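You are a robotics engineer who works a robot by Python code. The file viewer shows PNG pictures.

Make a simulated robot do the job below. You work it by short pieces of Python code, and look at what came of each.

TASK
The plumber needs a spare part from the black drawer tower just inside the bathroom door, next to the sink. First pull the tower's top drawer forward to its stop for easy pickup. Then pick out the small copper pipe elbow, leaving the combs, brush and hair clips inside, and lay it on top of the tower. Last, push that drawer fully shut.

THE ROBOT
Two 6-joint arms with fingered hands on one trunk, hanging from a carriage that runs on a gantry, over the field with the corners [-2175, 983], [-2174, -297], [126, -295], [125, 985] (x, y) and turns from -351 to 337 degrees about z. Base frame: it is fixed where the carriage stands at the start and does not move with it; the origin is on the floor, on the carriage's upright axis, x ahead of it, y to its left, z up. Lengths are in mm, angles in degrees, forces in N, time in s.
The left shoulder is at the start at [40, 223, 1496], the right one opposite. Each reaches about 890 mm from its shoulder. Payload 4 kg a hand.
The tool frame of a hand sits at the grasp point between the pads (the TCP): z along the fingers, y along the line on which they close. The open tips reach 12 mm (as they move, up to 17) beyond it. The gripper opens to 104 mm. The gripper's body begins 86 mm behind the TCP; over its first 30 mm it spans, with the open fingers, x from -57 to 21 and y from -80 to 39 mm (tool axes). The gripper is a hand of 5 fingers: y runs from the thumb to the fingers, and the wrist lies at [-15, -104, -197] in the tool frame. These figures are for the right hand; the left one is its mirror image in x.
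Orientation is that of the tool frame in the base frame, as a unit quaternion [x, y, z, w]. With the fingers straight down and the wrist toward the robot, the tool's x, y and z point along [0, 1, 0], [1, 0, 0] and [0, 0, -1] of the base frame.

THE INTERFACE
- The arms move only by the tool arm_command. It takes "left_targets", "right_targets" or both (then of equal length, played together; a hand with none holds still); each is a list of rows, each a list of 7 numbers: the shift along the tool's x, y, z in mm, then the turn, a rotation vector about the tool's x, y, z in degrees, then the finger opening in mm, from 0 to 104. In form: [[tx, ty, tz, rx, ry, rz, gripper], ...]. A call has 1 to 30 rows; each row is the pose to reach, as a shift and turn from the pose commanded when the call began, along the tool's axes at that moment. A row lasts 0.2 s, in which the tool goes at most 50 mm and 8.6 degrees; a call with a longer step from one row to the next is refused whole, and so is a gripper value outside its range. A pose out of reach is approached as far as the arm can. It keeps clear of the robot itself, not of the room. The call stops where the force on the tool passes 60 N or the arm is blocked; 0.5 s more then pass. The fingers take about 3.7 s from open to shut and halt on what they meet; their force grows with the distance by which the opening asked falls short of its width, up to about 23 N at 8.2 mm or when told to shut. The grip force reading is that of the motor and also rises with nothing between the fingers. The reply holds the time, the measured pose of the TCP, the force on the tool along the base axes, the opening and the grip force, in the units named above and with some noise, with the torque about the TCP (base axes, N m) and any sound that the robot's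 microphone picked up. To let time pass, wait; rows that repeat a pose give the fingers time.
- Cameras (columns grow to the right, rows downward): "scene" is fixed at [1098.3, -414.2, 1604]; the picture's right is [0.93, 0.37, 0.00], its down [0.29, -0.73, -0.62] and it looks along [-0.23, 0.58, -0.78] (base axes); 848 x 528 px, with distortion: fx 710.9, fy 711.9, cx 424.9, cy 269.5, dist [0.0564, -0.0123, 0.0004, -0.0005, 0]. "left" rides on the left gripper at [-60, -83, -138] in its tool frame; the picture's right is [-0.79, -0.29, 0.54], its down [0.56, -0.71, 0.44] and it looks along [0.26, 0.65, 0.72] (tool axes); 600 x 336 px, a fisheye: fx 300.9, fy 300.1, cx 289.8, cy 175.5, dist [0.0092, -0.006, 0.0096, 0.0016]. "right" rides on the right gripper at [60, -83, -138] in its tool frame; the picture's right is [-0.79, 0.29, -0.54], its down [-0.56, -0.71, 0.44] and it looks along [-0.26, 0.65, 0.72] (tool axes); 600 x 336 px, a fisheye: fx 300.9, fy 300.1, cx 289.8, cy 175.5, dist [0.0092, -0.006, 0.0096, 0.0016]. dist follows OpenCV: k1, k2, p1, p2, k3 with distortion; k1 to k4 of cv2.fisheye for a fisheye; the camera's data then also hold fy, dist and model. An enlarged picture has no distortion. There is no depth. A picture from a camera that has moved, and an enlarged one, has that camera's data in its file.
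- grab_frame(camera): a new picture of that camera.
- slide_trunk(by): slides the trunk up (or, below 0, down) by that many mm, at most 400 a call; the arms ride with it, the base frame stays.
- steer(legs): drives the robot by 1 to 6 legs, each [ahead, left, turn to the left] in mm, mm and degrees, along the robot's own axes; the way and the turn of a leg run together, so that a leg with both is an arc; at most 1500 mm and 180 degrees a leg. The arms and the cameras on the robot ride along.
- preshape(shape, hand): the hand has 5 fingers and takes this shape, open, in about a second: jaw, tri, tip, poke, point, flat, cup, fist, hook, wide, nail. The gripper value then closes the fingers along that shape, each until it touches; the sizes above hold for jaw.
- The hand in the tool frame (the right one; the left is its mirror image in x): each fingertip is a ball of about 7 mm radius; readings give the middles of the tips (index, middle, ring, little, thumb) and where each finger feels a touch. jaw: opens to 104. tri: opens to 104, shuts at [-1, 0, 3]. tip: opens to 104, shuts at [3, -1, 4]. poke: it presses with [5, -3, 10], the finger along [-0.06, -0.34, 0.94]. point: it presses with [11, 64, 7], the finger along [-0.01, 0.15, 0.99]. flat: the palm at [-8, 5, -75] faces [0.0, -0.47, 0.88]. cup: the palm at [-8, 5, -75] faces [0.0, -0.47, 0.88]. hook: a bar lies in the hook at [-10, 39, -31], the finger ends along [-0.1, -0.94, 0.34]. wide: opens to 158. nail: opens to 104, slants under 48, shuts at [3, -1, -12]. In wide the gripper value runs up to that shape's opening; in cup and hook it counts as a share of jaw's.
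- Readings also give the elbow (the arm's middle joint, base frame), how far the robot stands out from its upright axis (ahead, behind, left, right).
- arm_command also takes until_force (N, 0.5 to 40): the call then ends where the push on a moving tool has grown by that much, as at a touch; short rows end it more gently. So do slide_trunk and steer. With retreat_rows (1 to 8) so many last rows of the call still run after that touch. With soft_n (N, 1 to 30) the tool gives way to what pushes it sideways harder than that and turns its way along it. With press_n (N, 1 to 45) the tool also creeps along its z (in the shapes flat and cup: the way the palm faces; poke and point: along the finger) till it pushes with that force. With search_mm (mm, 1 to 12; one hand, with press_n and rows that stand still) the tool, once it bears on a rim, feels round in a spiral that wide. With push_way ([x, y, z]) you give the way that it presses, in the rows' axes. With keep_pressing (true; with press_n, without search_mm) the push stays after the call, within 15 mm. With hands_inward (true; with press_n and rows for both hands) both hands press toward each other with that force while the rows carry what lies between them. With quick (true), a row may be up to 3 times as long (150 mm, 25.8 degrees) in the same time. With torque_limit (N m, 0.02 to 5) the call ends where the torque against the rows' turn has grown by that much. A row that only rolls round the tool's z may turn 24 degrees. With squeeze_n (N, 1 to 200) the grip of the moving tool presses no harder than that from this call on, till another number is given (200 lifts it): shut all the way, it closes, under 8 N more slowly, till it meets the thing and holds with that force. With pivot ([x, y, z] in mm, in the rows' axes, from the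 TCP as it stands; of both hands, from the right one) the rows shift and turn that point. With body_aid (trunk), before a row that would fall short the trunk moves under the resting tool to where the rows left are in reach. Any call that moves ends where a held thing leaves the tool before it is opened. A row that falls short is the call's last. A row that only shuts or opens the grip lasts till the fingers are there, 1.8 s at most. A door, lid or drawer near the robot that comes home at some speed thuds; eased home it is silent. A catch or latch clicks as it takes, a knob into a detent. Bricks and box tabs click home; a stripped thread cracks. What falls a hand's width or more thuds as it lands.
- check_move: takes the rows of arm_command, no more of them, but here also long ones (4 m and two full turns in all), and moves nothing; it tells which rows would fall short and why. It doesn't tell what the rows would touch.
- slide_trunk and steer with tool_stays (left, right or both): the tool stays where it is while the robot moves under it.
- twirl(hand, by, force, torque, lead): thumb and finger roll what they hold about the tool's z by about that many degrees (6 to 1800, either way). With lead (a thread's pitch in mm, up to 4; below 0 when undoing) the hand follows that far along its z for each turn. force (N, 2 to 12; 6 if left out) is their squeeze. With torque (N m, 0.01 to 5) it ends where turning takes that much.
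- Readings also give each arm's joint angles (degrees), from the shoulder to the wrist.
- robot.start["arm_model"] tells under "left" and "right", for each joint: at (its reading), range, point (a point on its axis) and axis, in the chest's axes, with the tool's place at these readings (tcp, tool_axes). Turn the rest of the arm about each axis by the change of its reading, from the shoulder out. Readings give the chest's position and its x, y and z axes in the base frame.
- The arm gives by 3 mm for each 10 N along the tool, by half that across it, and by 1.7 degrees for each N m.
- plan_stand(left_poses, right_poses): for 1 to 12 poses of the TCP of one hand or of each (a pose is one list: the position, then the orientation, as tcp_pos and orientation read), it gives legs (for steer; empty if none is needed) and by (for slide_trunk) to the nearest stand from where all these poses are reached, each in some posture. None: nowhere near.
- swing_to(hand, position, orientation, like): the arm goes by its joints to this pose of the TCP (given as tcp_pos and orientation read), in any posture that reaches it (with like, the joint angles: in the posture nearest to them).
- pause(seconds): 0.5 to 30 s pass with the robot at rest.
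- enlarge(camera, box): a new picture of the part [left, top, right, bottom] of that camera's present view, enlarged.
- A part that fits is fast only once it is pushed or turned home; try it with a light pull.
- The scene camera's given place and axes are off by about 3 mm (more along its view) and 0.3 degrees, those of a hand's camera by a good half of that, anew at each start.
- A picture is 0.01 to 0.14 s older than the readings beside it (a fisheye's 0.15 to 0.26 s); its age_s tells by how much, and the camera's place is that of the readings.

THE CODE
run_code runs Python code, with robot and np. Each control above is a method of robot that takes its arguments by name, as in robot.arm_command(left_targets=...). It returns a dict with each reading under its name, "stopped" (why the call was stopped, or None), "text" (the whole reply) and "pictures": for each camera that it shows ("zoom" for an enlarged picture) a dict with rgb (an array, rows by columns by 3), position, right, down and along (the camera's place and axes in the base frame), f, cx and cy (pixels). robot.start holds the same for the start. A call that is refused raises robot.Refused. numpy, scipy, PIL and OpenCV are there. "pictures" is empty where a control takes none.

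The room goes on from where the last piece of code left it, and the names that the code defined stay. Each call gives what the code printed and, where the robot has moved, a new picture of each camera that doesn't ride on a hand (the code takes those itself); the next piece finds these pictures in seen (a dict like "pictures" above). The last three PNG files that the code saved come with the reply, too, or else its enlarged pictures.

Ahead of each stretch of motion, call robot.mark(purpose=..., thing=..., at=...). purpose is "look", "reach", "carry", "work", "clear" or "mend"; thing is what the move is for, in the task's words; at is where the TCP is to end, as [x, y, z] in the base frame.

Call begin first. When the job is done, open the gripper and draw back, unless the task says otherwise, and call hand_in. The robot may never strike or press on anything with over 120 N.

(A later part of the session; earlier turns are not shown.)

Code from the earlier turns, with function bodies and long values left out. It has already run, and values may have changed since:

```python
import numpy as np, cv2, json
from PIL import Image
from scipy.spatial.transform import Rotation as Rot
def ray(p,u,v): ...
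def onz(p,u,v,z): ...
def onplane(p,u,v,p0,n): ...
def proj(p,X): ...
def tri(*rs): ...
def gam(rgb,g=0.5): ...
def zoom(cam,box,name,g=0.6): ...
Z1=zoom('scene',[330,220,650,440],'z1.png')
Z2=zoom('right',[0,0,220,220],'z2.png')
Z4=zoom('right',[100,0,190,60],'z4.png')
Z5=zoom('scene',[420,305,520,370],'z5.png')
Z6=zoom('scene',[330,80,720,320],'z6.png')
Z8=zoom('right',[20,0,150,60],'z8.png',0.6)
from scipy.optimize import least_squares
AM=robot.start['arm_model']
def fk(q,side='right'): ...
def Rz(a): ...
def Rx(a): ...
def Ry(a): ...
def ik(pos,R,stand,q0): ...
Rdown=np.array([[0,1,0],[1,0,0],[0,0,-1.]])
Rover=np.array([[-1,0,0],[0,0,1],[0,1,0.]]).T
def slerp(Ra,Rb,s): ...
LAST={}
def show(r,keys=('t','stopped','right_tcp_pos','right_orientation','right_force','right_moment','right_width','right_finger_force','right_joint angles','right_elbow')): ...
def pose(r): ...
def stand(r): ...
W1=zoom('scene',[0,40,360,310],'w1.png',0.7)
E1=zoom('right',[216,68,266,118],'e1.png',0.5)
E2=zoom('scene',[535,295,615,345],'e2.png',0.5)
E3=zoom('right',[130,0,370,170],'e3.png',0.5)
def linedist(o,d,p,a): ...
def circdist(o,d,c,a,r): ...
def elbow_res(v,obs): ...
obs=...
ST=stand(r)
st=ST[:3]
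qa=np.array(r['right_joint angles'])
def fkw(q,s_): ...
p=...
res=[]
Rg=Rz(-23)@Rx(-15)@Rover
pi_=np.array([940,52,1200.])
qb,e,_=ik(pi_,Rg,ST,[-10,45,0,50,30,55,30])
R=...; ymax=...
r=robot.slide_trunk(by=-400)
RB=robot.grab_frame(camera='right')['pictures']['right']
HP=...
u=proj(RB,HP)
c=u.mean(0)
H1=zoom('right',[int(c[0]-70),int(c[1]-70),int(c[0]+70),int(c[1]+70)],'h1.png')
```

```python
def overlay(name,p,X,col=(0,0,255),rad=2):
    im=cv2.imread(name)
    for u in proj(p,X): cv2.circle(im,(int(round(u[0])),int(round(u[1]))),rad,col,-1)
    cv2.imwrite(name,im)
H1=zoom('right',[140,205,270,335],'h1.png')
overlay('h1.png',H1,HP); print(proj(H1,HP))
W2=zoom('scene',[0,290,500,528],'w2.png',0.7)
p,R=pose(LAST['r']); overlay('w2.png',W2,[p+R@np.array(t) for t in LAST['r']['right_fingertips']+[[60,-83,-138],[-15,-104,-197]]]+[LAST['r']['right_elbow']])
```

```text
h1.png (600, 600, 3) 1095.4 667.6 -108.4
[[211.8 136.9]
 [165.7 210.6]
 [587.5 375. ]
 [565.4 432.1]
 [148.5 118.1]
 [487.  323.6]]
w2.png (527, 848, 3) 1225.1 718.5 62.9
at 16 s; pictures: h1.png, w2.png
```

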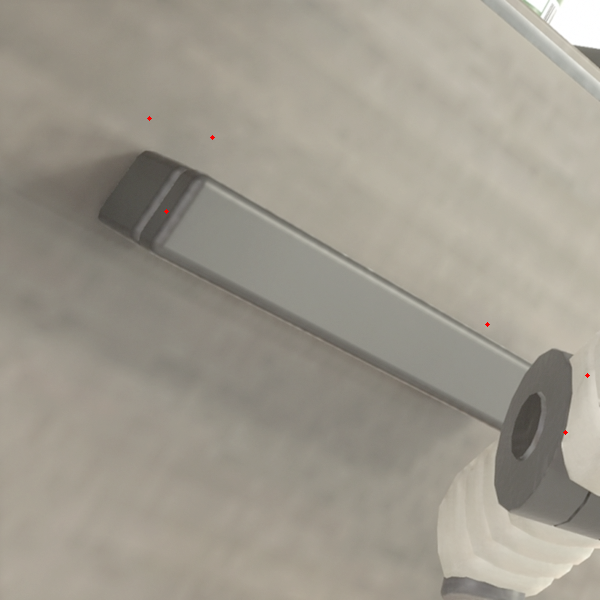

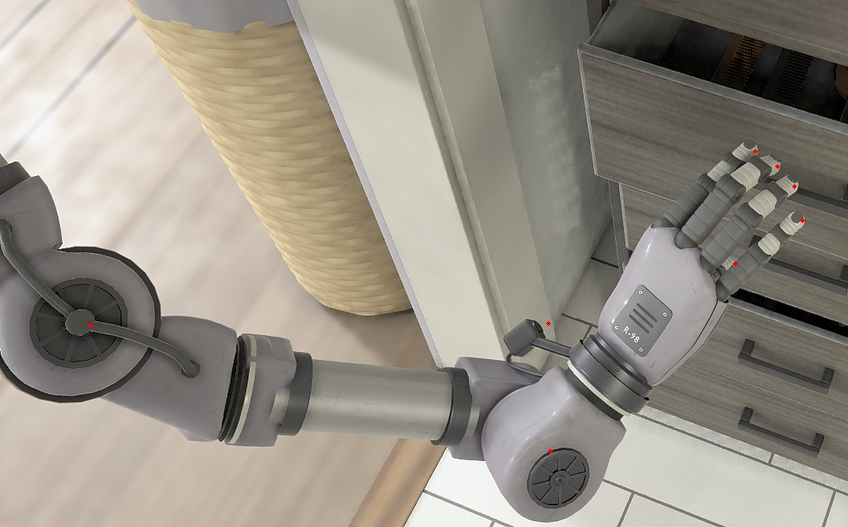

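```python
rB=LAST['r']; p,R=pose(rB); TIPS=[p+R@np.array(t) for t in rB['right_fingertips']]
F1=zoom('scene',[405,305,495,375],'f1.png',0.8); overlay('f1.png',F1,TIPS[:4]); print(proj(F1,TIPS), 7*F1['f']/np.linalg.norm(TIPS[0]-F1['position']))
F2=zoom('right',[275,125,355,205],'f2.png',0.8); overlay('f2.png',F2,TIPS[:4]); print(proj(F2,TIPS), 7*F2['f']/np.linalg.norm(TIPS[0]-F2['position']))
F3=zoom('right',[20,0,140,120],'f3.png',0.7)
```

```text
f1.png (527, 848, 3) 5370.2 234.2 -267.8
[[393.2 117.2]
 [491.2 185.2]
 [566.3 272. ]
 [599.3 422.2]
 [305.5 610.4]] 41.445639016547894
f2.png (600, 600, 3) 2201.6 110.0 379.5
[[ 155.5  244. ]
 [ 324.5  371.6]
 [ 514.8  474.3]
 [ 826.2  562.6]
 [-236.2 1653.6]] 74.86953678268884
f3.png (600, 600, 3) 655.4 959.7 679.6
at 16 s; pictures: f1.png, f2.png, f3.png
```

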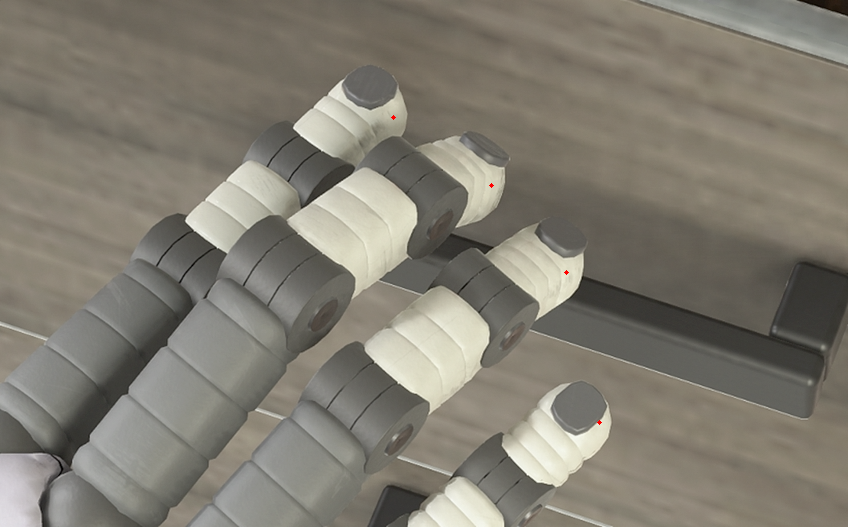

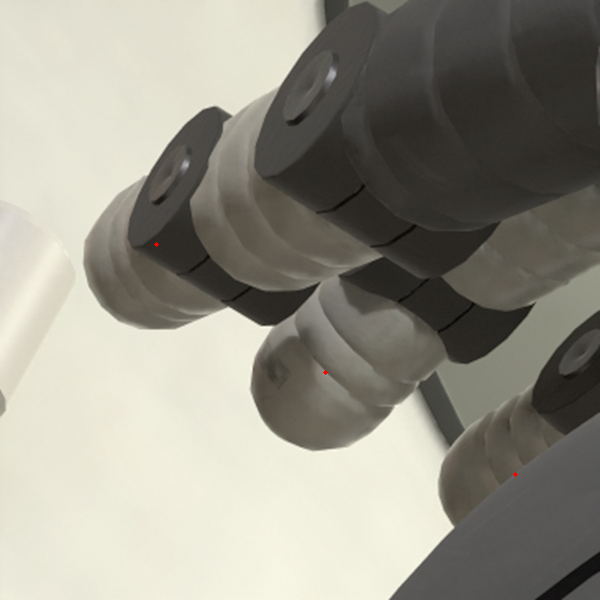

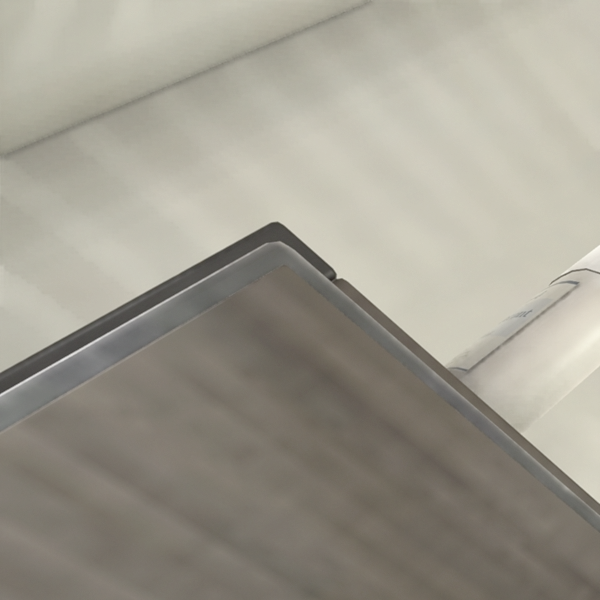

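```python
def camR(p): return np.stack([p['right'],p['down'],p['along']],1)
def adj(p,d):
    C=camR(p); C2=C@Rot.from_rotvec(np.radians(d[3:6])).as_matrix(); q=dict(p)
    q.update(position=np.array(p['position'])+C@d[:3],right=C2[:,0],down=C2[:,1],along=C2[:,2]); return q
CAM={'Z1':(Z1,'s'),'Z5':(Z5,'s'),'Z6':(Z6,'s'),'F1':(F1,'s'),'W1':(W1,'s'),'Z2':(Z2,'h'),'Z4':(Z4,'h'),'E3':(E3,'h'),'H1':(H1,'h'),'F2':(F2,'h'),'F3':(F3,'h'),'Z8':(Z8,'h')}
OBS={'bLt':[('Z5',117,228),('Z4',281,213),('H1',203,179),('E3',306,484)],
'bLb':[('Z5',116,269),('Z4',280,247),('H1',157,252),('E3',309,497)],
'bRt':[('Z5',682,410),('Z4',455,145),('E3',403,442)],
'bRb':[('Z5',677,449),('Z4',452,174)],
'bLtb':[('Z5',127,201),('Z4',264,203),('H1',184,168)],
'rL':[('Z5',166,121),('Z4',214,164),('H1',144,150),('E3',291,466)],
'rR':[('Z5',724,297),('Z4',399,99),('E3',388,424)],
'TLw':[('Z1',77,105),('Z8',297,240),('F3',287,266),('E3',134,482)],
'TR':[('Z1',741,300),('Z2',556,77),('E3',522,338)],
'BL':[('Z1',96,275),('Z2',309,316)],
'topFR':[('Z1',773,203),('Z2',527,20),('E3',506,274)],
'topFL':[('Z1',105,8),('Z2',175,31),('E3',60,359)]}
FIX=[('F1',TIPS[0],370,108),('F1',TIPS[1],470,176),('F1',TIPS[2],546,262),('F1',TIPS[3],574,416),('F2',TIPS[0],155,257),('F2',TIPS[1],319,380)]
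names=list(OBS); hs=[k for k in CAM if CAM[k][1]=='h']
X0=np.array([tri(*[ray(CAM[c][0],u,v) for c,u,v in OBS[n]])[0] for n in names])
def unpack(v):
    ds,dh=v[:6],v[6:12]; dn=v[12:12+6*len(hs)].reshape(-1,6); X=v[12+6*len(hs):].reshape(-1,3)
    cams={k:adj(p,ds if t=='s' else dh+dn[hs.index(k)]) for k,(p,t) in CAM.items()}; return ds,dh,dn,X,cams
def pin(p,X):
    c=camR(p).T@(X-p['position']); return np.array([p['cx']+p['f']*c[0]/c[2],p['cy']+p.get('fy',p['f'])*c[1]/c[2]])
def res(v):
    ds,dh,dn,X,cams=unpack(v); o=[ds/[3,3,5,.3,.3,.3],dh/[1.8,1.8,2.5,.18,.18,.18],(dn/[.5,.5,.5,.12,.12,.12]).ravel()]
    for n,x in zip(names,X):
        for c,u,w in OBS[n]: o.append((pin(cams[c],x)-[u,w])/2.)
    for c,x,u,w in FIX: o.append((pin(cams[c],x)-[u,w])/6.)
    return np.concatenate(o)
s=least_squares(res,np.r_[np.zeros(12+6*len(hs)),X0.ravel()]); DS,DH,dn,X,cams=unpack(s.x)
with np.printoptions(precision=2): print(DS,DH,dn,np.sqrt(np.mean(s.fun**2)),np.abs(s.fun).max())
for n,x in zip(names,X): print(n,x)
```

```text
[ 0.11  1.57  5.64 -0.    0.3   0.2 ] [-0.11 -0.54 -1.01 -0.14  0.1  -0.16] [[-0.04  0.08 -0.05 -0.01 -0.01 -0.03]
 [-0.09  0.12 -0.   -0.03 -0.03 -0.05]
 [ 0.28  0.33  0.07 -0.12  0.12 -0.04]
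 [-0.3  -0.03 -0.08 -0.01 -0.06  0.01]
 [-0.02 -0.39 -0.03  0.08 -0.   -0.  ]
 [ 0.16 -0.14  0.07  0.01  0.03  0.03]
 [ 0.   -0.02 -0.01  0.01 -0.    0.01]] 0.6514487129854278 3.6806777749789887
bLt [909.1 107.4 762.8]
bLb [909.3 106.5 750.7]
bRt [1010.9  107.5  763. ]
bRb [1011.2  106.8  751.2]
bLtb [908.4 113.  763. ]
rL [908.8 131.  763. ]
rR [1010.8  131.4  763.1]
TLw [770.  132.2 825. ]
TR [1155.4  135.7  829.3]
BL [765.5 132.6 644.6]
topFR [1157.3  187.   852.8]
topFL [763.2 187.5 850.5]
at 16 s; pictures: none, as the robot has not moved
```

```python
def rows_from(p0,R0,poses):
    return [[*map(float,R0.T@(np.array(p)-p0)),*map(float,np.degrees(Rot.from_matrix(R0.T@R).as_rotvec())),float(g)] for p,R,g in poses]
def ease(n): t=np.arange(1,n+1)/n; return t*t*(3-2*t)
def tipsw(r): p,R=pose(r); return np.array([p+R@np.array(t) for t in r['right_fingertips']])
robot.mark(purpose='reach',thing="tower's top drawer handle",at=[953,108,758])
r=robot.slide_trunk(by=-44); show(r)
p0,R0=pose(r); pt=np.array([952,98,758.5]); n=12
poses=[(p0+(pt-p0)*s,slerp(R0,Rg,s),104-(104-34)*min(1,(i+1)/10)) for i,s in enumerate(ease(n))]
r=robot.arm_command(right_targets=rows_from(p0,R0,poses)); show(r); print(r['right_fingertips']); print(tipsw(r)); print(r['chest position'])
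H2=zoom('right',[160,130,340,310],'h2.png')
overlay('h2.png',adj(H2,DH),X[:7])
```

```text
t 17.4
stopped None
right_tcp_pos [940.4, 50.8, 757.1]
right_orientation [0.156, 0.778, 0.596, 0.122]
right_force [-0.8, 1.1, 0.2]
right_moment [0.0, 0.02, 0.01]
right_width 103.6
right_finger_force 0.1
right_joint angles [-8.3, 52.1, 0.0, 50.1, 25.1, 63.2, 35.9]
right_elbow [590.2, -231.2, 838.4]
t 20.5
stopped None
right_tcp_pos [951.1, 98.5, 758.6]
right_orientation [0.161, 0.777, 0.597, 0.123]
right_force [0.3, -0.1, -0.3]
right_moment [-0.01, -0.03, 0.02]
right_width 32.1
right_finger_force 0.0
right_joint angles [4.1, 47.6, 0.0, 42.5, 14.3, 61.3, 39.6]
right_elbow [591.4, -178.4, 823.6]
[[6.8, 22.4, 4.4], [-9.3, 22.4, 4.0], [-28.1, 24.9, 0.5], [-47.3, 25.0, -11.7], [0.2, -21.2, 2.6]]
[[948.9 110.4 779.1]
 [963.5 103.7 779.2]
 [979.7  93.7 782.5]
 [992.6  75.3 785.7]
 [949.7  95.9 737.4]]
[122.0, -60.1, 1051.6]
h2.png (600, 600, 3) 886.4 439.2 144.0
at 20 s; pictures: scene, h2.png
```

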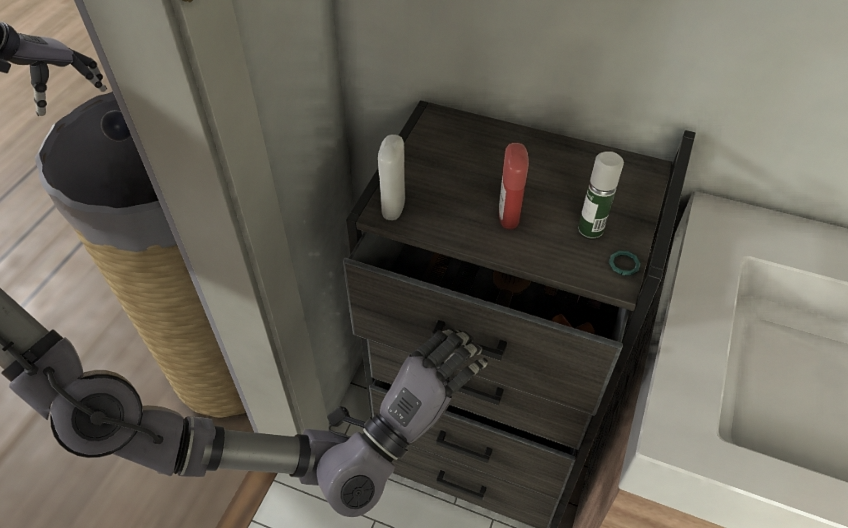

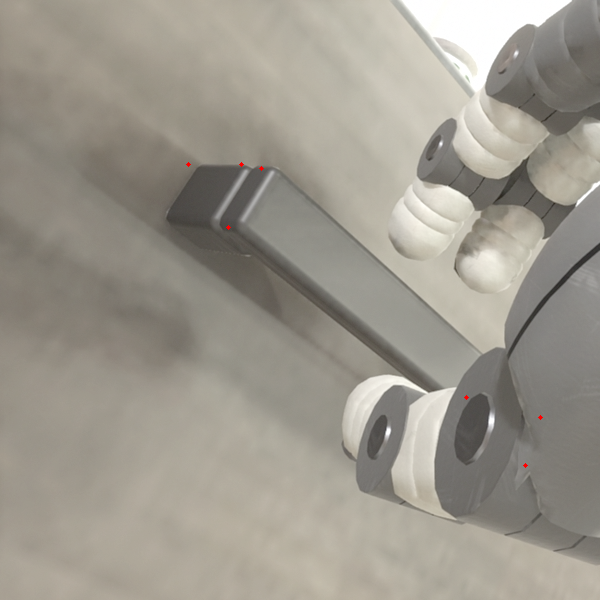

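```python
p0,R0=pose(LAST['r']); pt=np.array([952,109.5,757.3])
poses=[(p0+(pt-p0)*s,R0,g) for s,g in [(0.4,34),(0.8,34),(1,28),(1,0)]]
r=robot.arm_command(right_targets=rows_from(p0,R0,poses)); print(r['text'][r['text'].find('right_tcp'):]); LAST['r']=r; print(tipsw(r))
H3=zoom('right',[160,130,340,310],'h3.png')
```

```text
right_tcp_pos: [953.7, 109.7, 757.0]
right_orientation: [0.16, 0.776, 0.598, 0.123]
right_force: [0.8, 0.1, 3.5]
right_moment: [0.04, -0.09, 0.0]
right_width: 14.3
right_finger_force: 12.1
right_shape: jaw
right_fingertips: [[5.7, 11.6, 4.0], [-9.2, 13.0, 4.3], [-27.2, 11.1, 0.1], [-44.9, 7.9, -11.9], [-0.9, -12.7, 1.9]]
right_touch: [[5.5, 7.2, 1.3], [-10.2, 7.9, 4.4], [-24.2, 8.4, 4.9], -, [0.1, -8.0, 0.6]]
right_joint angles: [6.8, 46.6, 0.0, 40.9, 11.9, 61.2, 40.0]
right_elbow: [593.1, -166.8, 822.5]
right joints allow a turn about the tool's z of: [90.0, -10.0]
trunk travel left (down, up): [-305.0, 495.0]
robot x, y, heading: [121.9, -57.7, 65.6]
stands out: [516.0, 94.0, 534.0, 754.0]
chest position: [122.2, -60.0, 1051.6]
chest axes: [[0.4141, 0.9102, 0.0002], [-0.9102, 0.4141, -0.0002], [-0.0003, -0.0002, 1.0]]
[[951.2 118.2 767.2]
 [965.1 112.9 768.5]
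 [979.8 101.6 767.7]
 [991.2  83.2 767.7]
 [954.  108.1 744.2]]
h3.png (600, 600, 3) 886.4 439.2 144.0
at 23 s; pictures: scene, h3.png
```

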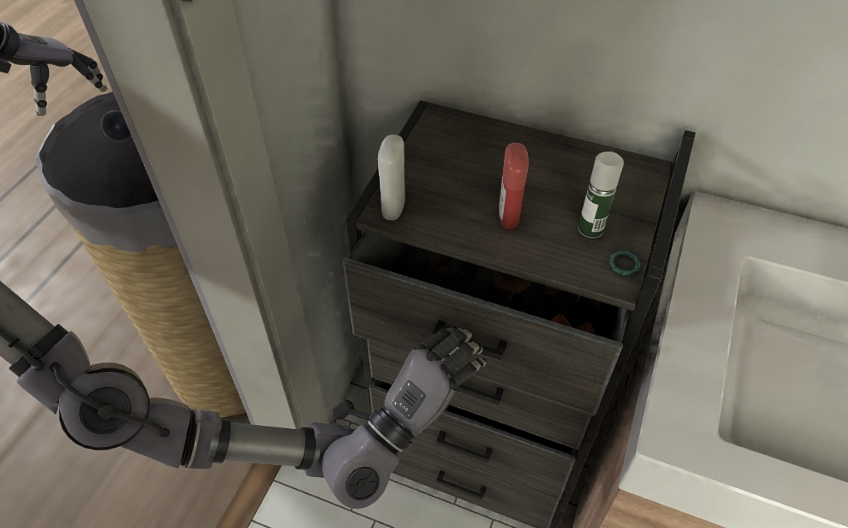

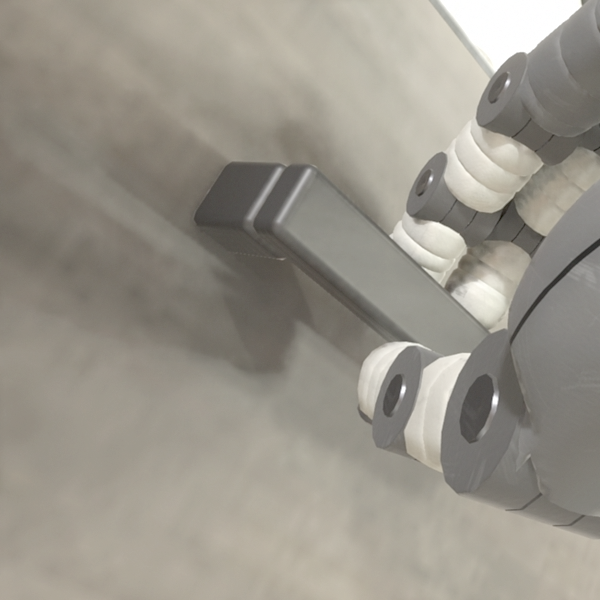

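```python
p0,R0=pose(LAST['r']); PG=p0.copy()
robot.mark(purpose='work',thing="tower's top drawer",at=[954,-60,757])
poses=[(p0+np.array([0,-190*(i+1)/30,0]),R0,0) for i in range(30)]
r=robot.arm_command(right_targets=rows_from(p0,R0,poses),until_force=13); print(r['stopped']); print(r['text'][r['text'].find('right_tcp'):]); LAST['r']=r; print(tipsw(r))
H3=zoom('right',[160,130,340,310],'h3.png')
D1=zoom('scene',[280,200,680,500],'d1.png',0.5)
```

```text
stopped in row 29 (right hand): the force on the tool changed by as much as was asked; the commanded pose now lies on the row's line, as far along as the tool got
right_tcp_pos: [953.2, -56.4, 756.4]
right_orientation: [0.158, 0.776, 0.598, 0.125]
right_force: [0.2, 7.8, 1.0]
right_moment: [0.01, -0.22, -0.09]
right_width: 9.2
right_finger_force: 22.6
right_shape: jaw
right_fingertips: [[5.9, 10.0, 4.5], [-9.2, 13.0, 4.3], [-27.2, 11.1, 0.1], [-44.0, 5.8, -12.0], [0.9, -10.8, 2.0]]
right_touch: [[5.2, 7.6, 0.7], [-10.0, 9.2, 5.5], [-27.3, 8.8, 5.9], -, [1.1, -7.7, 0.5]]
right_joint angles: [-3.7, 53.2, 0.0, 24.4, 19.9, 83.4, 47.7]
right_elbow: [597.4, -216.2, 841.5]
right joints allow a turn about the tool's z of: [50.0, 0.0]
trunk travel left (down, up): [-305.0, 495.0]
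robot x, y, heading: [122.0, -57.7, 65.6]
stands out: [459.0, 94.0, 534.0, 825.0]
chest position: [122.5, -58.4, 1051.2]
chest axes: [[0.4144, 0.9101, 0.0012], [-0.9101, 0.4144, 0.0005], [-0.0001, -0.0013, 1.0]]
stopped in row 29 (right hand): the force on the tool changed by as much as was asked; the commanded pose now lies on the row's line, as far along as the tool got
[[950.5 -47.7 764.9]
 [964.5 -53.2 767.9]
 [979.3 -64.4 767.2]
 [989.6 -83.1 765.3]
 [952.1 -56.8 745.4]]
h3.png (600, 600, 3) 886.4 439.2 144.0
d1.png (527, 848, 3) 1256.4 327.7 122.4
at 31 s; pictures: scene, h3.png, d1.png
```

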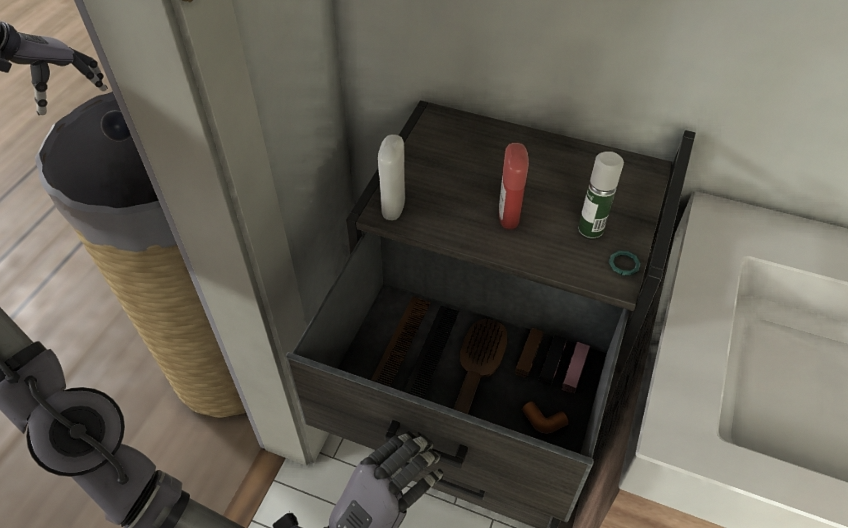

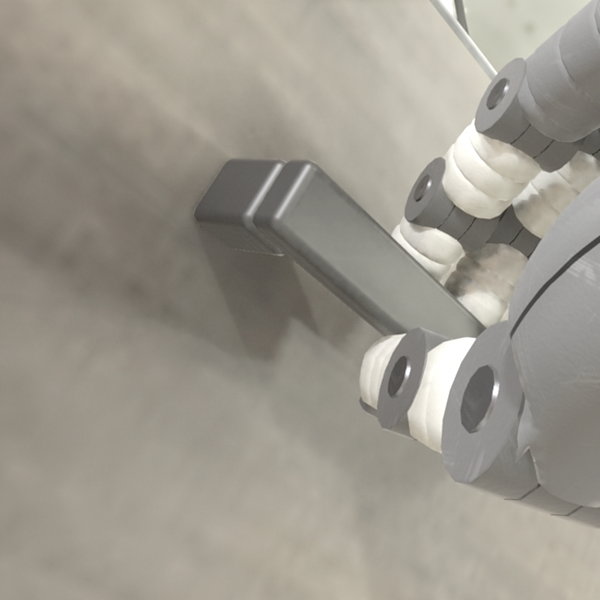

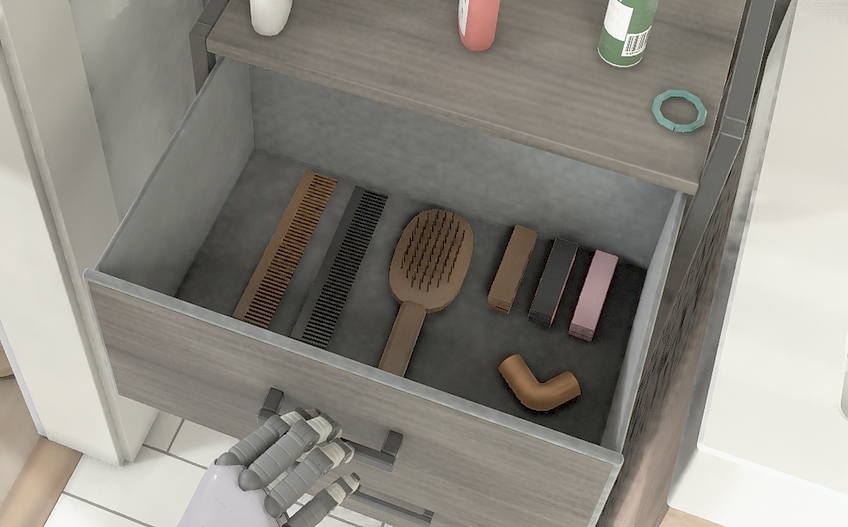

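```python
D1a=adj(D1,DS)
for n,uv,z in [('front TL',(85,272),829.3),('front TR',(622,460),829.3),('floor BL',(255,147),650),('floor BR',(647,268),650),('floor R',(600,440),650),('floor L',(176,296),650),
  ('Lwall top in',(101,269),825),('Lwall top out',(95,268),825),('Rwall in',(611,450),825),('Rwall out',(619,451),825),('Rwall back in',(675,194),825),
  ('clip1 front',(497,311),650),('clip2 front',(540,324),650),('clip3 front',(580,338),650),('brush R',(473,245),660),('brush handle R',(404,375),660),('brush neck R',(427,310),660),('top FR',(697,183),852),('top FR low',(696,194),840)]: print(n,onz(D1a,*uv,z))
E4=zoom('scene',[505,385,585,445],'e4.png',0.5)
E5=zoom('scene',[440,310,620,460],'e5.png',0.5)
```

```text
front TL [764.9 -30.1 829.3]
front TR [1154.8  -30.5  829.3]
floor BL [772.2 240.8 650. ]
floor BR [1148.5  242.7  650. ]
floor R [1147.9   68.7  650. ]
floor L [772.7  65.9 650. ]
Lwall top in [772.6 -21.5 825. ]
Lwall top out [768.2 -22.4 825. ]
Rwall in [1146.9  -24.2  825. ]
Rwall out [1151.9  -23.   825. ]
Rwall back in [1144.8  194.2  825. ]
clip1 front [1037.1  152.8  650. ]
clip2 front [1075.1  153.9  650. ]
clip3 front [1110.3  153.1  650. ]
brush R [999.  203.5 660. ]
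brush handle R [983.4  61.1 660. ]
brush neck R [981.8 126.1 660. ]
top FR [1156.2  188.7  852. ]
top FR low [1158.4  188.1  840. ]
e4.png (527, 848, 3) 6278.8 -633.0 -1014.6
e5.png (527, 848, 3) 2510.8 54.0 -142.4
at 31 s; pictures: e4.png, e5.png
```

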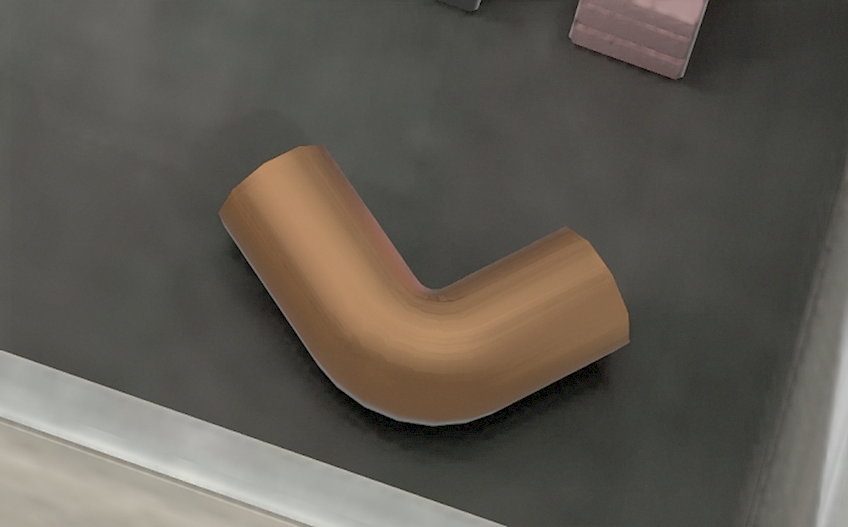

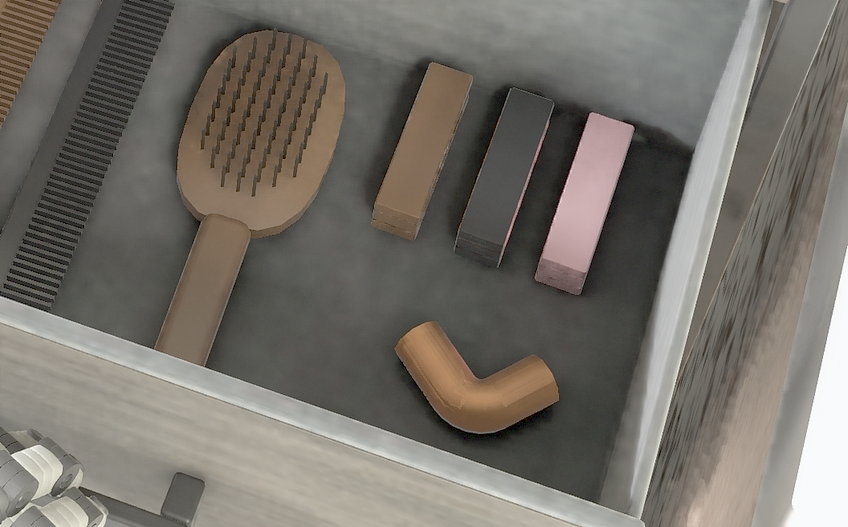

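```python
def shifted(p,d): q=dict(p); q['position']=np.array(p['position'])+d; return q
E1a=shifted(adj(E1,DH+dn[hs.index('E3')]),[0,-165.8,0]); E2a=shifted(adj(E2,DS),[0,-165.8,0]); E4a=adj(E4,DS)
ob=[((E1a if p is E1 else E2a),k,uv) for p,k,uv in obs if k!='c']
ob4=[(E4a,'sL',(328,155)),(E4a,'sL',(408,268)),(E4a,'sL',(223,222)),(E4a,'sL',(300,337)),(E4a,'sR',(460,283)),(E4a,'sR',(558,230)),(E4a,'sR',(520,400)),(E4a,'sR',(622,346)),
 (E4a,'eL',(234,189)),(E4a,'eL',(263,164)),(E4a,'eL',(298,147)),(E4a,'eR',(587,240)),(E4a,'eR',(612,275)),(E4a,'eR',(629,316))]
s=least_squares(elbow_res,[1086,78,662,138,38,36,11],args=(ob+ob4,),diff_step=1e-4); EL=s.x; print(EL,s.fun)
aL=np.array([np.cos(np.radians(EL[3])),np.sin(np.radians(EL[3])),0]); aR=Rz(-90)@aL
print('left end',EL[:3]+EL[4]*aL,'right end',EL[:3]+EL[5]*aR)
Z6a=adj(Z6,DS); E3a=adj(E3,DH)
for n,uv in {'white front':(133,305),'white right':(160,275),'white left':(114,290),'red front':(392,325),'red left':(370,303),'red right':(415,305),'green':(570,325),'ring':(643,402)}.items(): print(n,onz(Z6a,*uv,852))
for n,uv in {'white front':(125,308),'white back':(40,235),'red front':(310,222),'red back':(251,172)}.items(): print(n,onz(E3a,*uv,852))
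print('white top',onplane(Z6a,135,140,[0,238,0],[0,1,0]),'red top',onplane(Z6a,407,158,[0,283,0],[0,1,0]),'green top',onplane(Z6a,610,173,[0,296,0],[0,1,0]))
```

```text
[1091.3   76.7  661.   139.1   40.1   36.1   10.6] [ 0.2  0.1  0.2  0.3  0.1  0.1  0.1  0.1  0.2  0.   0.3  0.   0.   0.4
  0.1  0.2 -0.   0.1  0.   0.1  0.2  0.2  0.1 -0.4 -0.2 -0.2 -0.1 -0.5
 -0.1 -0.1 -0.2  0.1  0.   0.   0.2  0.3  0.2]
left end [1060.9  103.   661. ] right end [1114.9  104.   661. ]
white front [805.8 210.7 852. ]
white right [811.9 241.9 852. ]
white left [789.  218.5 852. ]
red front [967.7 255.1 852. ]
red left [948.8 268.3 852. ]
red right [976.5 277.2 852. ]
green [1074.4  296.7  852. ]
ring [1130.9  250.2  852. ]
white front [805.2 209.2 852. ]
white back [789.2 255.8 852. ]
red front [968.3 255.5 852. ]
red back [948.  298.4 852. ]
white top [800.1 238.  968.5] red top [957.1 283.  967.8] green top [1073.4  296.   983.5]
at 31 s; pictures: none, as the robot has not moved
```

```python
r=LAST['r']; ST=stand(r); st=ST[:3]; print(ST)
def fk_axes(q,s_):
    m=AM['right']; R=np.eye(3); ax=[]
    for i in range(7):
        a=np.array(m['axis'][i]); ax.append(Rz(s_[2])@R@a)
        if np.linalg.norm(a)>0: R=R@Rot.from_rotvec(a/np.linalg.norm(a)*np.radians(q[i]-m['at'][i])).as_matrix()
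    return np.array(ax)
def seg(a,b,r0,r1,n,tag): return [(np.array(a)+(np.array(b)-np.array(a))*t,r0+(r1-r0)*t,tag) for t in np.linspace(0,1,n)]
def hand_s(w):
    S_=seg((-15,-71,-153),(-15,-56,-133),36,34,2,'flange')
    for x in (5,-17,-40): S_+=seg((x,-45,-113),(x,24,-80),19,18,4,'palm')
    S_+=seg((5,-35,-90),(3,-25-w/4,-40),19,13,4,'thumb')+seg((3,-25-w/4,-40),(1,-w/2-7,2),12,7,4,'tip')
    S_+=seg((13,28,-72),(9,24+w/2.5,-25),11,10,4,'index')+seg((9,24+w/2.5,-25),(6,w/2+7,4),10,7,4,'tip')
    for x in (-10,-29,-48): S_+=seg((x,28,-72),(x,28,-23),11,11,4,'curl')+seg((x,28,-23),(x,-5,-25),11,10,3,'curl')
    S_+=[(np.array([63,-90,-146.]),20,'cam')]
    return S_
def body(q,s_,w,p,R):
    _,_,pts=fkw(q,s_); ax=fk_axes(q,s_); W=pts[5]; a6=-ax[5]; f=ax[4]
    S_=[(p+R@c,r,t) for c,r,t in hand_s(w)]
    u=np.cross(a6,f)
    for d in (-22,0,25,50,72):
        for th in np.radians(np.arange(0,360,30)): S_.append((W+d*a6+32*(np.cos(th)*f+np.sin(th)*u),14,'wrist'))
    Wf=pts[4]+f*((W-pts[4])@f)
    S_+=seg(Wf-35*f,Wf-70*f,37,33,3,'fore')+seg(Wf-80*f,pts[4]+40*f,27,27,7,'fore')+seg(pts[4]+30*f,pts[4]-40*f,42,45,3,'fore2')
    S_+=seg(pts[3],pts[1],68,65,6,'upper')
    return S_
def boxes(dy=0):
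    return {'front':((764,-35+dy,644),(1156,-23+dy,830)),'Lwall':((767,-23+dy,644),(773,246+dy,826)),'Rwall':((1147,-23+dy,644),(1153,246+dy,826)),'back':((767,241+dy,644),(1153,246+dy,826)),
 'handle':((909,-60+dy,750),(1011,-34+dy,763)),'top':((763,187,838),(1158,475,852)),'Lpost':((746,186,0),(764,475,860)),'Rpost':((1157,186,0),(1175,475,915)),'jamb':((468,128,0),(603,500,2100)),'sink':((1185,15,0),(1800,480,870)),
 'clips':((1027,152+dy,650),(1121,228+dy,672)),'brush':((940,125+dy,650),(1001,228+dy,680)),'brushH':((960,20+dy,650),(985,126+dy,664)),
 'white':((783,207,852),(817,264,972)),'red':((942,253,852),(979,308,972)),'green':((1055,278,852),(1093,316,986)),'ring':((1107,227,852),(1154,274,859))}
def clear(S_,B,n=3):
    C=np.array([s[0] for s in S_]); rr=np.array([s[1] for s in S_]); out=[]
    for k,(lo,hi) in B.items():
        d=np.linalg.norm(np.maximum(0,np.maximum(np.array(lo)-C,C-np.array(hi))),axis=1)-rr; i=d.argmin(); out.append((round(float(d[i])),k,S_[i][2]))
    return sorted(out)[:n]
B=boxes()
out=[]
for leg,yaw,gp in [('L',49,EL[:3]+22*aL),('R',-41,EL[:3]+22*aR)]:
  for pitch in (-10,0,10,20):
    for roll in (-30,-20,-10,0,10,20,30):
      R=Rz(yaw)@Ry(-pitch)@Rx(-roll)@Rdown
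      p=gp-R@np.array([3,0,3.])
      for z in (1051,1090,1130):
        q,e,pts=ik(p,R,(*st,z),[40,45,0,35,20,-30,0])
        if e<0.5: 
            c=clear(body(q,(*st,z),40,p,R),B); out.append((c[0][0],leg,pitch,roll,z,q,pts[5],c))
for o in sorted(out,key=lambda a:-a[0])[:25]: print(*o)
```

```text
(122.5, -58.4, 65.51858491604726, 1051.2)
-9 L 10 30 1090 [ 43.3  39.8   0.   20.4  11.8 -19.6 -16.7] [922.6  45.  822.5] [(-9, 'Lwall', 'fore'), (14, 'front', 'fore2'), (17, 'clips', 'index')]
-14 L 20 10 1051 [ 35.1  50.7   0.   35.2  62.8 -29.7 -38.9] [952.5 -23.5 813.5] [(-14, 'front', 'wrist'), (-3, 'Lwall', 'fore2'), (-1, 'handle', 'wrist')]
-14 L 20 20 1090 [ 34.1  44.6   0.   31.6  44.2 -18.1 -30.5] [927.8   0.7 807.9] [(-14, 'front', 'wrist'), (-7, 'Lwall', 'fore'), (5, 'handle', 'wrist')]
-17 L 10 20 1051 [ 40.1  45.8   0.   33.5  33.  -34.2 -25.3] [946.1  21.9 834.2] [(-17, 'Lwall', 'fore2'), (-17, 'front', 'fore2'), (19, 'Rwall', 'curl')]
-27 L 10 30 1051 [ 34.3  43.    0.   38.9  13.  -31.1 -10.5] [922.6  45.  822.5] [(-27, 'Lwall', 'fore'), (-11, 'front', 'fore2'), (17, 'clips', 'index')]
-27 L 20 20 1051 [ 26.9  47.6   0.   44.6  35.1 -23.8 -14.5] [927.8   0.7 807.9] [(-27, 'front', 'fore'), (-23, 'Lwall', 'fore'), (6, 'handle', 'wrist')]
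-27 L 20 30 1051 [ 25.2  43.8   0.   43.8   5.2 -20.1   6.7] [905.6  25.4 796.7] [(-27, 'Lwall', 'fore'), (-17, 'front', 'fore'), (20, 'handle', 'wrist')]
-27 L 20 30 1090 [ 31.6  40.4   0.   29.1   0.5 -10.1   5.8] [905.6  25.4 796.7] [(-27, 'Lwall', 'fore'), (-4, 'front', 'wrist'), (19, 'handle', 'wrist')]
at 31 s; pictures: none, as the robot has not moved
```

```python
from scipy.optimize import minimize
import time
gE=0.5*((EL[:3]+40*aL)+(EL[:3]+18*aR-11*aL))
GR={'L':(49,EL[:3]+22*aL,40),'L35':(35,EL[:3]+23*aL,40),'R':(-41,EL[:3]+22*aR,40),'R30':(-30,EL[:3]+22*aR,40),'E':(-21,gE,70)}
def evalp(v,g,yc,h,full=False):
    yaw,gp,w=GR[g]; pitch,roll,z=v
    R=Rz(yaw)@Ry(-pitch)@Rx(-roll)@Rdown; p=gp-R@np.array([3,0,3.]); s_=(124,yc,h,z*5)
    q,e,pts=ik(p,R,s_,[40,45,0,40,10,-35,20])
    c=clear(body(q,s_,w,p,R),B,4)
    sc=-c[0][0]-0.05*c[1][0]+5*e+2*max(0,25-q[3])+2*max(0,abs(pitch)-14)+0.05*abs(roll)+0.1*abs(pitch)
    return (q,e,pts[5],c) if full else sc
t0=time.time()
for g in GR:
  for yc,h in [(-58,65.5),(-58,80),(20,65.5),(20,76)]:
    x0=np.array([8,20 if g[0]=='L' else -15,1090/5])
    s=minimize(evalp,x0,args=(g,yc,h),method='Nelder-Mead',options=dict(maxfev=70,initial_simplex=[x0,x0+[5,0,0],x0+[0,7,0],x0+[0,0,-6]]))
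    print(g,yc,h,s.x*[1,1,5],*evalp(s.x,g,yc,h,True),round(time.time()-t0))
```

```text
L -58 65.5 [   8.    18.8 1057.2] [ 46.9  45.    0.   24.7  34.1 -34.1 -31.9] 6.314178571558836e-13 [953.2  23.8 840. ] [(2, 'Lwall', 'fore2'), (2, 'front', 'wrist'), (17, 'Rwall', 'curl'), (20, 'clips', 'index')] 1
L -58 80 [   2.3   21.5 1087.5] [ 15.6  60.4   0.   33.2  50.6 -32.  -18.7] 3.543710566114287e-13 [958.5  43.6 849.6] [(16, 'Rwall', 'curl'), (16, 'clips', 'index'), (17, 'Lwall', 'fore2'), (19, 'front', 'wrist')] 2
L 20 65.5 [   4.8   22.7 1099.2] [ 37.7  48.4   0.   25.2  40.6 -30.8 -36.3] 2.609910490522244e-13 [950.1  40.3 843.3] [(17, 'clips', 'index'), (18, 'Lwall', 'fore2'), (18, 'Rwall', 'curl'), (19, 'front', 'wrist')] 3
L 20 76 [   1.6   20.3 1085.9] [  5.1  64.3   0.   40.1  62.1 -31.5 -21. ] 2.858679635075102e-12 [962.9  42.8 852. ] [(15, 'Rwall', 'curl'), (16, 'clips', 'index'), (19, 'front', 'wrist'), (26, 'Lwall', 'fore2')] 5
L35 -58 65.5 [  12.2    9.5 1067.7] [ 44.3  44.3   0.   24.9  29.8 -30.2 -11.3] 1.3137183301627636e-12 [946.9  21.4 834.9] [(-2, 'Lwall', 'fore2'), (-2, 'front', 'wrist'), (19, 'Rwall', 'curl'), (29, 'clips', 'tip')] 6
L35 -58 80 [   5.1   14.6 1099.1] [ 22.4  57.6   0.   25.5  41.7 -30.3  -3.5] 2.743040920191921e-13 [955.3  48.9 849.2] [(18, 'Rwall', 'curl'), (19, 'Lwall', 'fore2'), (23, 'clips', 'index'), (24, 'front', 'wrist')] 7
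L35 20 65.5 [   9.    13.1 1101.6] [ 36.8  48.1   0.   24.8  36.8 -28.9 -16.3] 1.285252988626072e-13 [948.   37.6 841.4] [(15, 'Lwall', 'fore2'), (15, 'front', 'wrist'), (19, 'Rwall', 'curl'), (26, 'clips', 'index')] 8
L35 20 76 [   2.8   13.  1063.8] [  0.8  67.    0.   44.6  56.7 -34.8   4.1] 1.8023228570016774e-13 [964.9  48.8 854.9] [(16, 'Rwall', 'curl'), (19, 'Lwall', 'fore2'), (20, 'front', 'fore2'), (23, 'clips', 'index')] 9
R -58 65.5 [  12.7  -43.7 1023.9] [ 36.4  40.2   0.   25.1 -36.3 -29.7 129.4] 4.503823930001838e-13 [907.7  65.1 767.4] [(-24, 'Lwall', 'fore'), (-2, 'front', 'fore2'), (13, 'Rwall', 'tip'), (21, 'brushH', 'palm')] 10
R -58 80 [   9.2  -30.4 1063.8] [ 20.7  53.4   0.   25.1  -4.8 -38.  116. ] 1.1727511204818108e-11 [931.4  89.9 805.7] [(-27, 'Lwall', 'fore'), (11, 'Rwall', 'index'), (11, 'front', 'fore2'), (30, 'top', 'cam')] 12
R 20 65.5 [  14.   -29.5 1031. ] [ 31.5  44.8   0.   32.8 -18.4 -42.3 107.4] 1.5367359676223224e-13 [924.2  99.9 796.4] [(-24, 'Lwall', 'fore'), (13, 'Rwall', 'tip'), (27, 'front', 'fore2'), (32, 'top', 'cam')] 13
R 20 76 [ -14.1  -44.8 1091.9] [ 15.2  57.8   0.   23.5  45.7 -23.7  92.8] 1.7613202009462597e-13 [952.1  22.9 811.9] [(-6, 'Lwall', 'fore2'), (-3, 'front', 'wrist'), (8, 'Rwall', 'index'), (22, 'handle', 'wrist')] 14
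R30 -58 65.5 [  12.9  -31.8 1023.2] [ 40.7  41.3   0.   25.1 -19.1 -31.1  98.5] 4.3038410934400686e-13 [926.   57.5 794.3] [(-24, 'Lwall', 'fore'), (-5, 'front', 'fore2'), (8, 'Rwall', 'index'), (40, 'clips', 'tip')] 15
R30 -58 80 [  12.7  -26.4 1072. ] [ 17.7  53.9   0.   25.   -3.3 -30.6 107.1] 4.648737081081218e-12 [932.2  72.  805.2] [(-27, 'Lwall', 'fore'), (-4, 'front', 'fore2'), (6, 'Rwall', 'index'), (39, 'top', 'cam')] 16
R30 20 65.5 [  12.4  -29.5 1065.3] [ 31.6  45.3   0.   25.1 -11.7 -26.4  97.6] 5.283398458988377e-13 [929.5  63.1 800.3] [(-24, 'Lwall', 'fore'), (7, 'Rwall', 'index'), (13, 'front', 'fore2'), (40, 'clips', 'tip')] 17
R30 20 76 [  -3.3  -17.  1011.7] [ 30.7  62.6   0.   25.6  28.1 -50.9  67.5] 2.4070017052209065e-13 [987.   74.5 853.1] [(-10, 'Lwall', 'fore2'), (-3, 'Rwall', 'index'), (21, 'top', 'wrist'), (28, 'front', 'palm')] 18
E -58 65.5 [  10.5  -21.2 1050.2] [ 42.   40.8   0.   25.   -8.8 -35.1  78.2] 3.6115253434053153e-13 [927.9  58.1 819.2] [(-24, 'Lwall', 'fore'), (1, 'front', 'fore2'), (9, 'Rwall', 'index'), (33, 'brush', 'thumb')] 19
E -58 80 [  -2.3  -16.2 1051.2] [ 27.5  59.9   0.   25.   29.2 -45.4  64.7] 9.278079178559812e-13 [969.6  59.3 852.3] [(0, 'Lwall', 'fore2'), (2, 'Rwall', 'index'), (15, 'front', 'fore2'), (31, 'top', 'cam')] 21
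E 20 65.5 [  -3.4  -22.1 1052.9] [ 43.2  49.8   0.   22.3  22.9 -41.9  54.7] 4.807621059039452e-13 [965.8  40.5 845.6] [(-3, 'Lwall', 'fore2'), (3, 'Rwall', 'index'), (17, 'front', 'wrist'), (39, 'clips', 'tip')] 22
E 20 76 [   0.   -14.7 1085.6] [ 21.8  58.2   0.   25.3  30.3 -39.7  63.2] 2.731193070328594e-13 [964.3  66.9 850.2] [(3, 'Rwall', 'index'), (8, 'Lwall', 'fore2'), (26, 'top', 'cam'), (31, 'front', 'palm')] 23
at 31 s; pictures: none, as the robot has not moved
```

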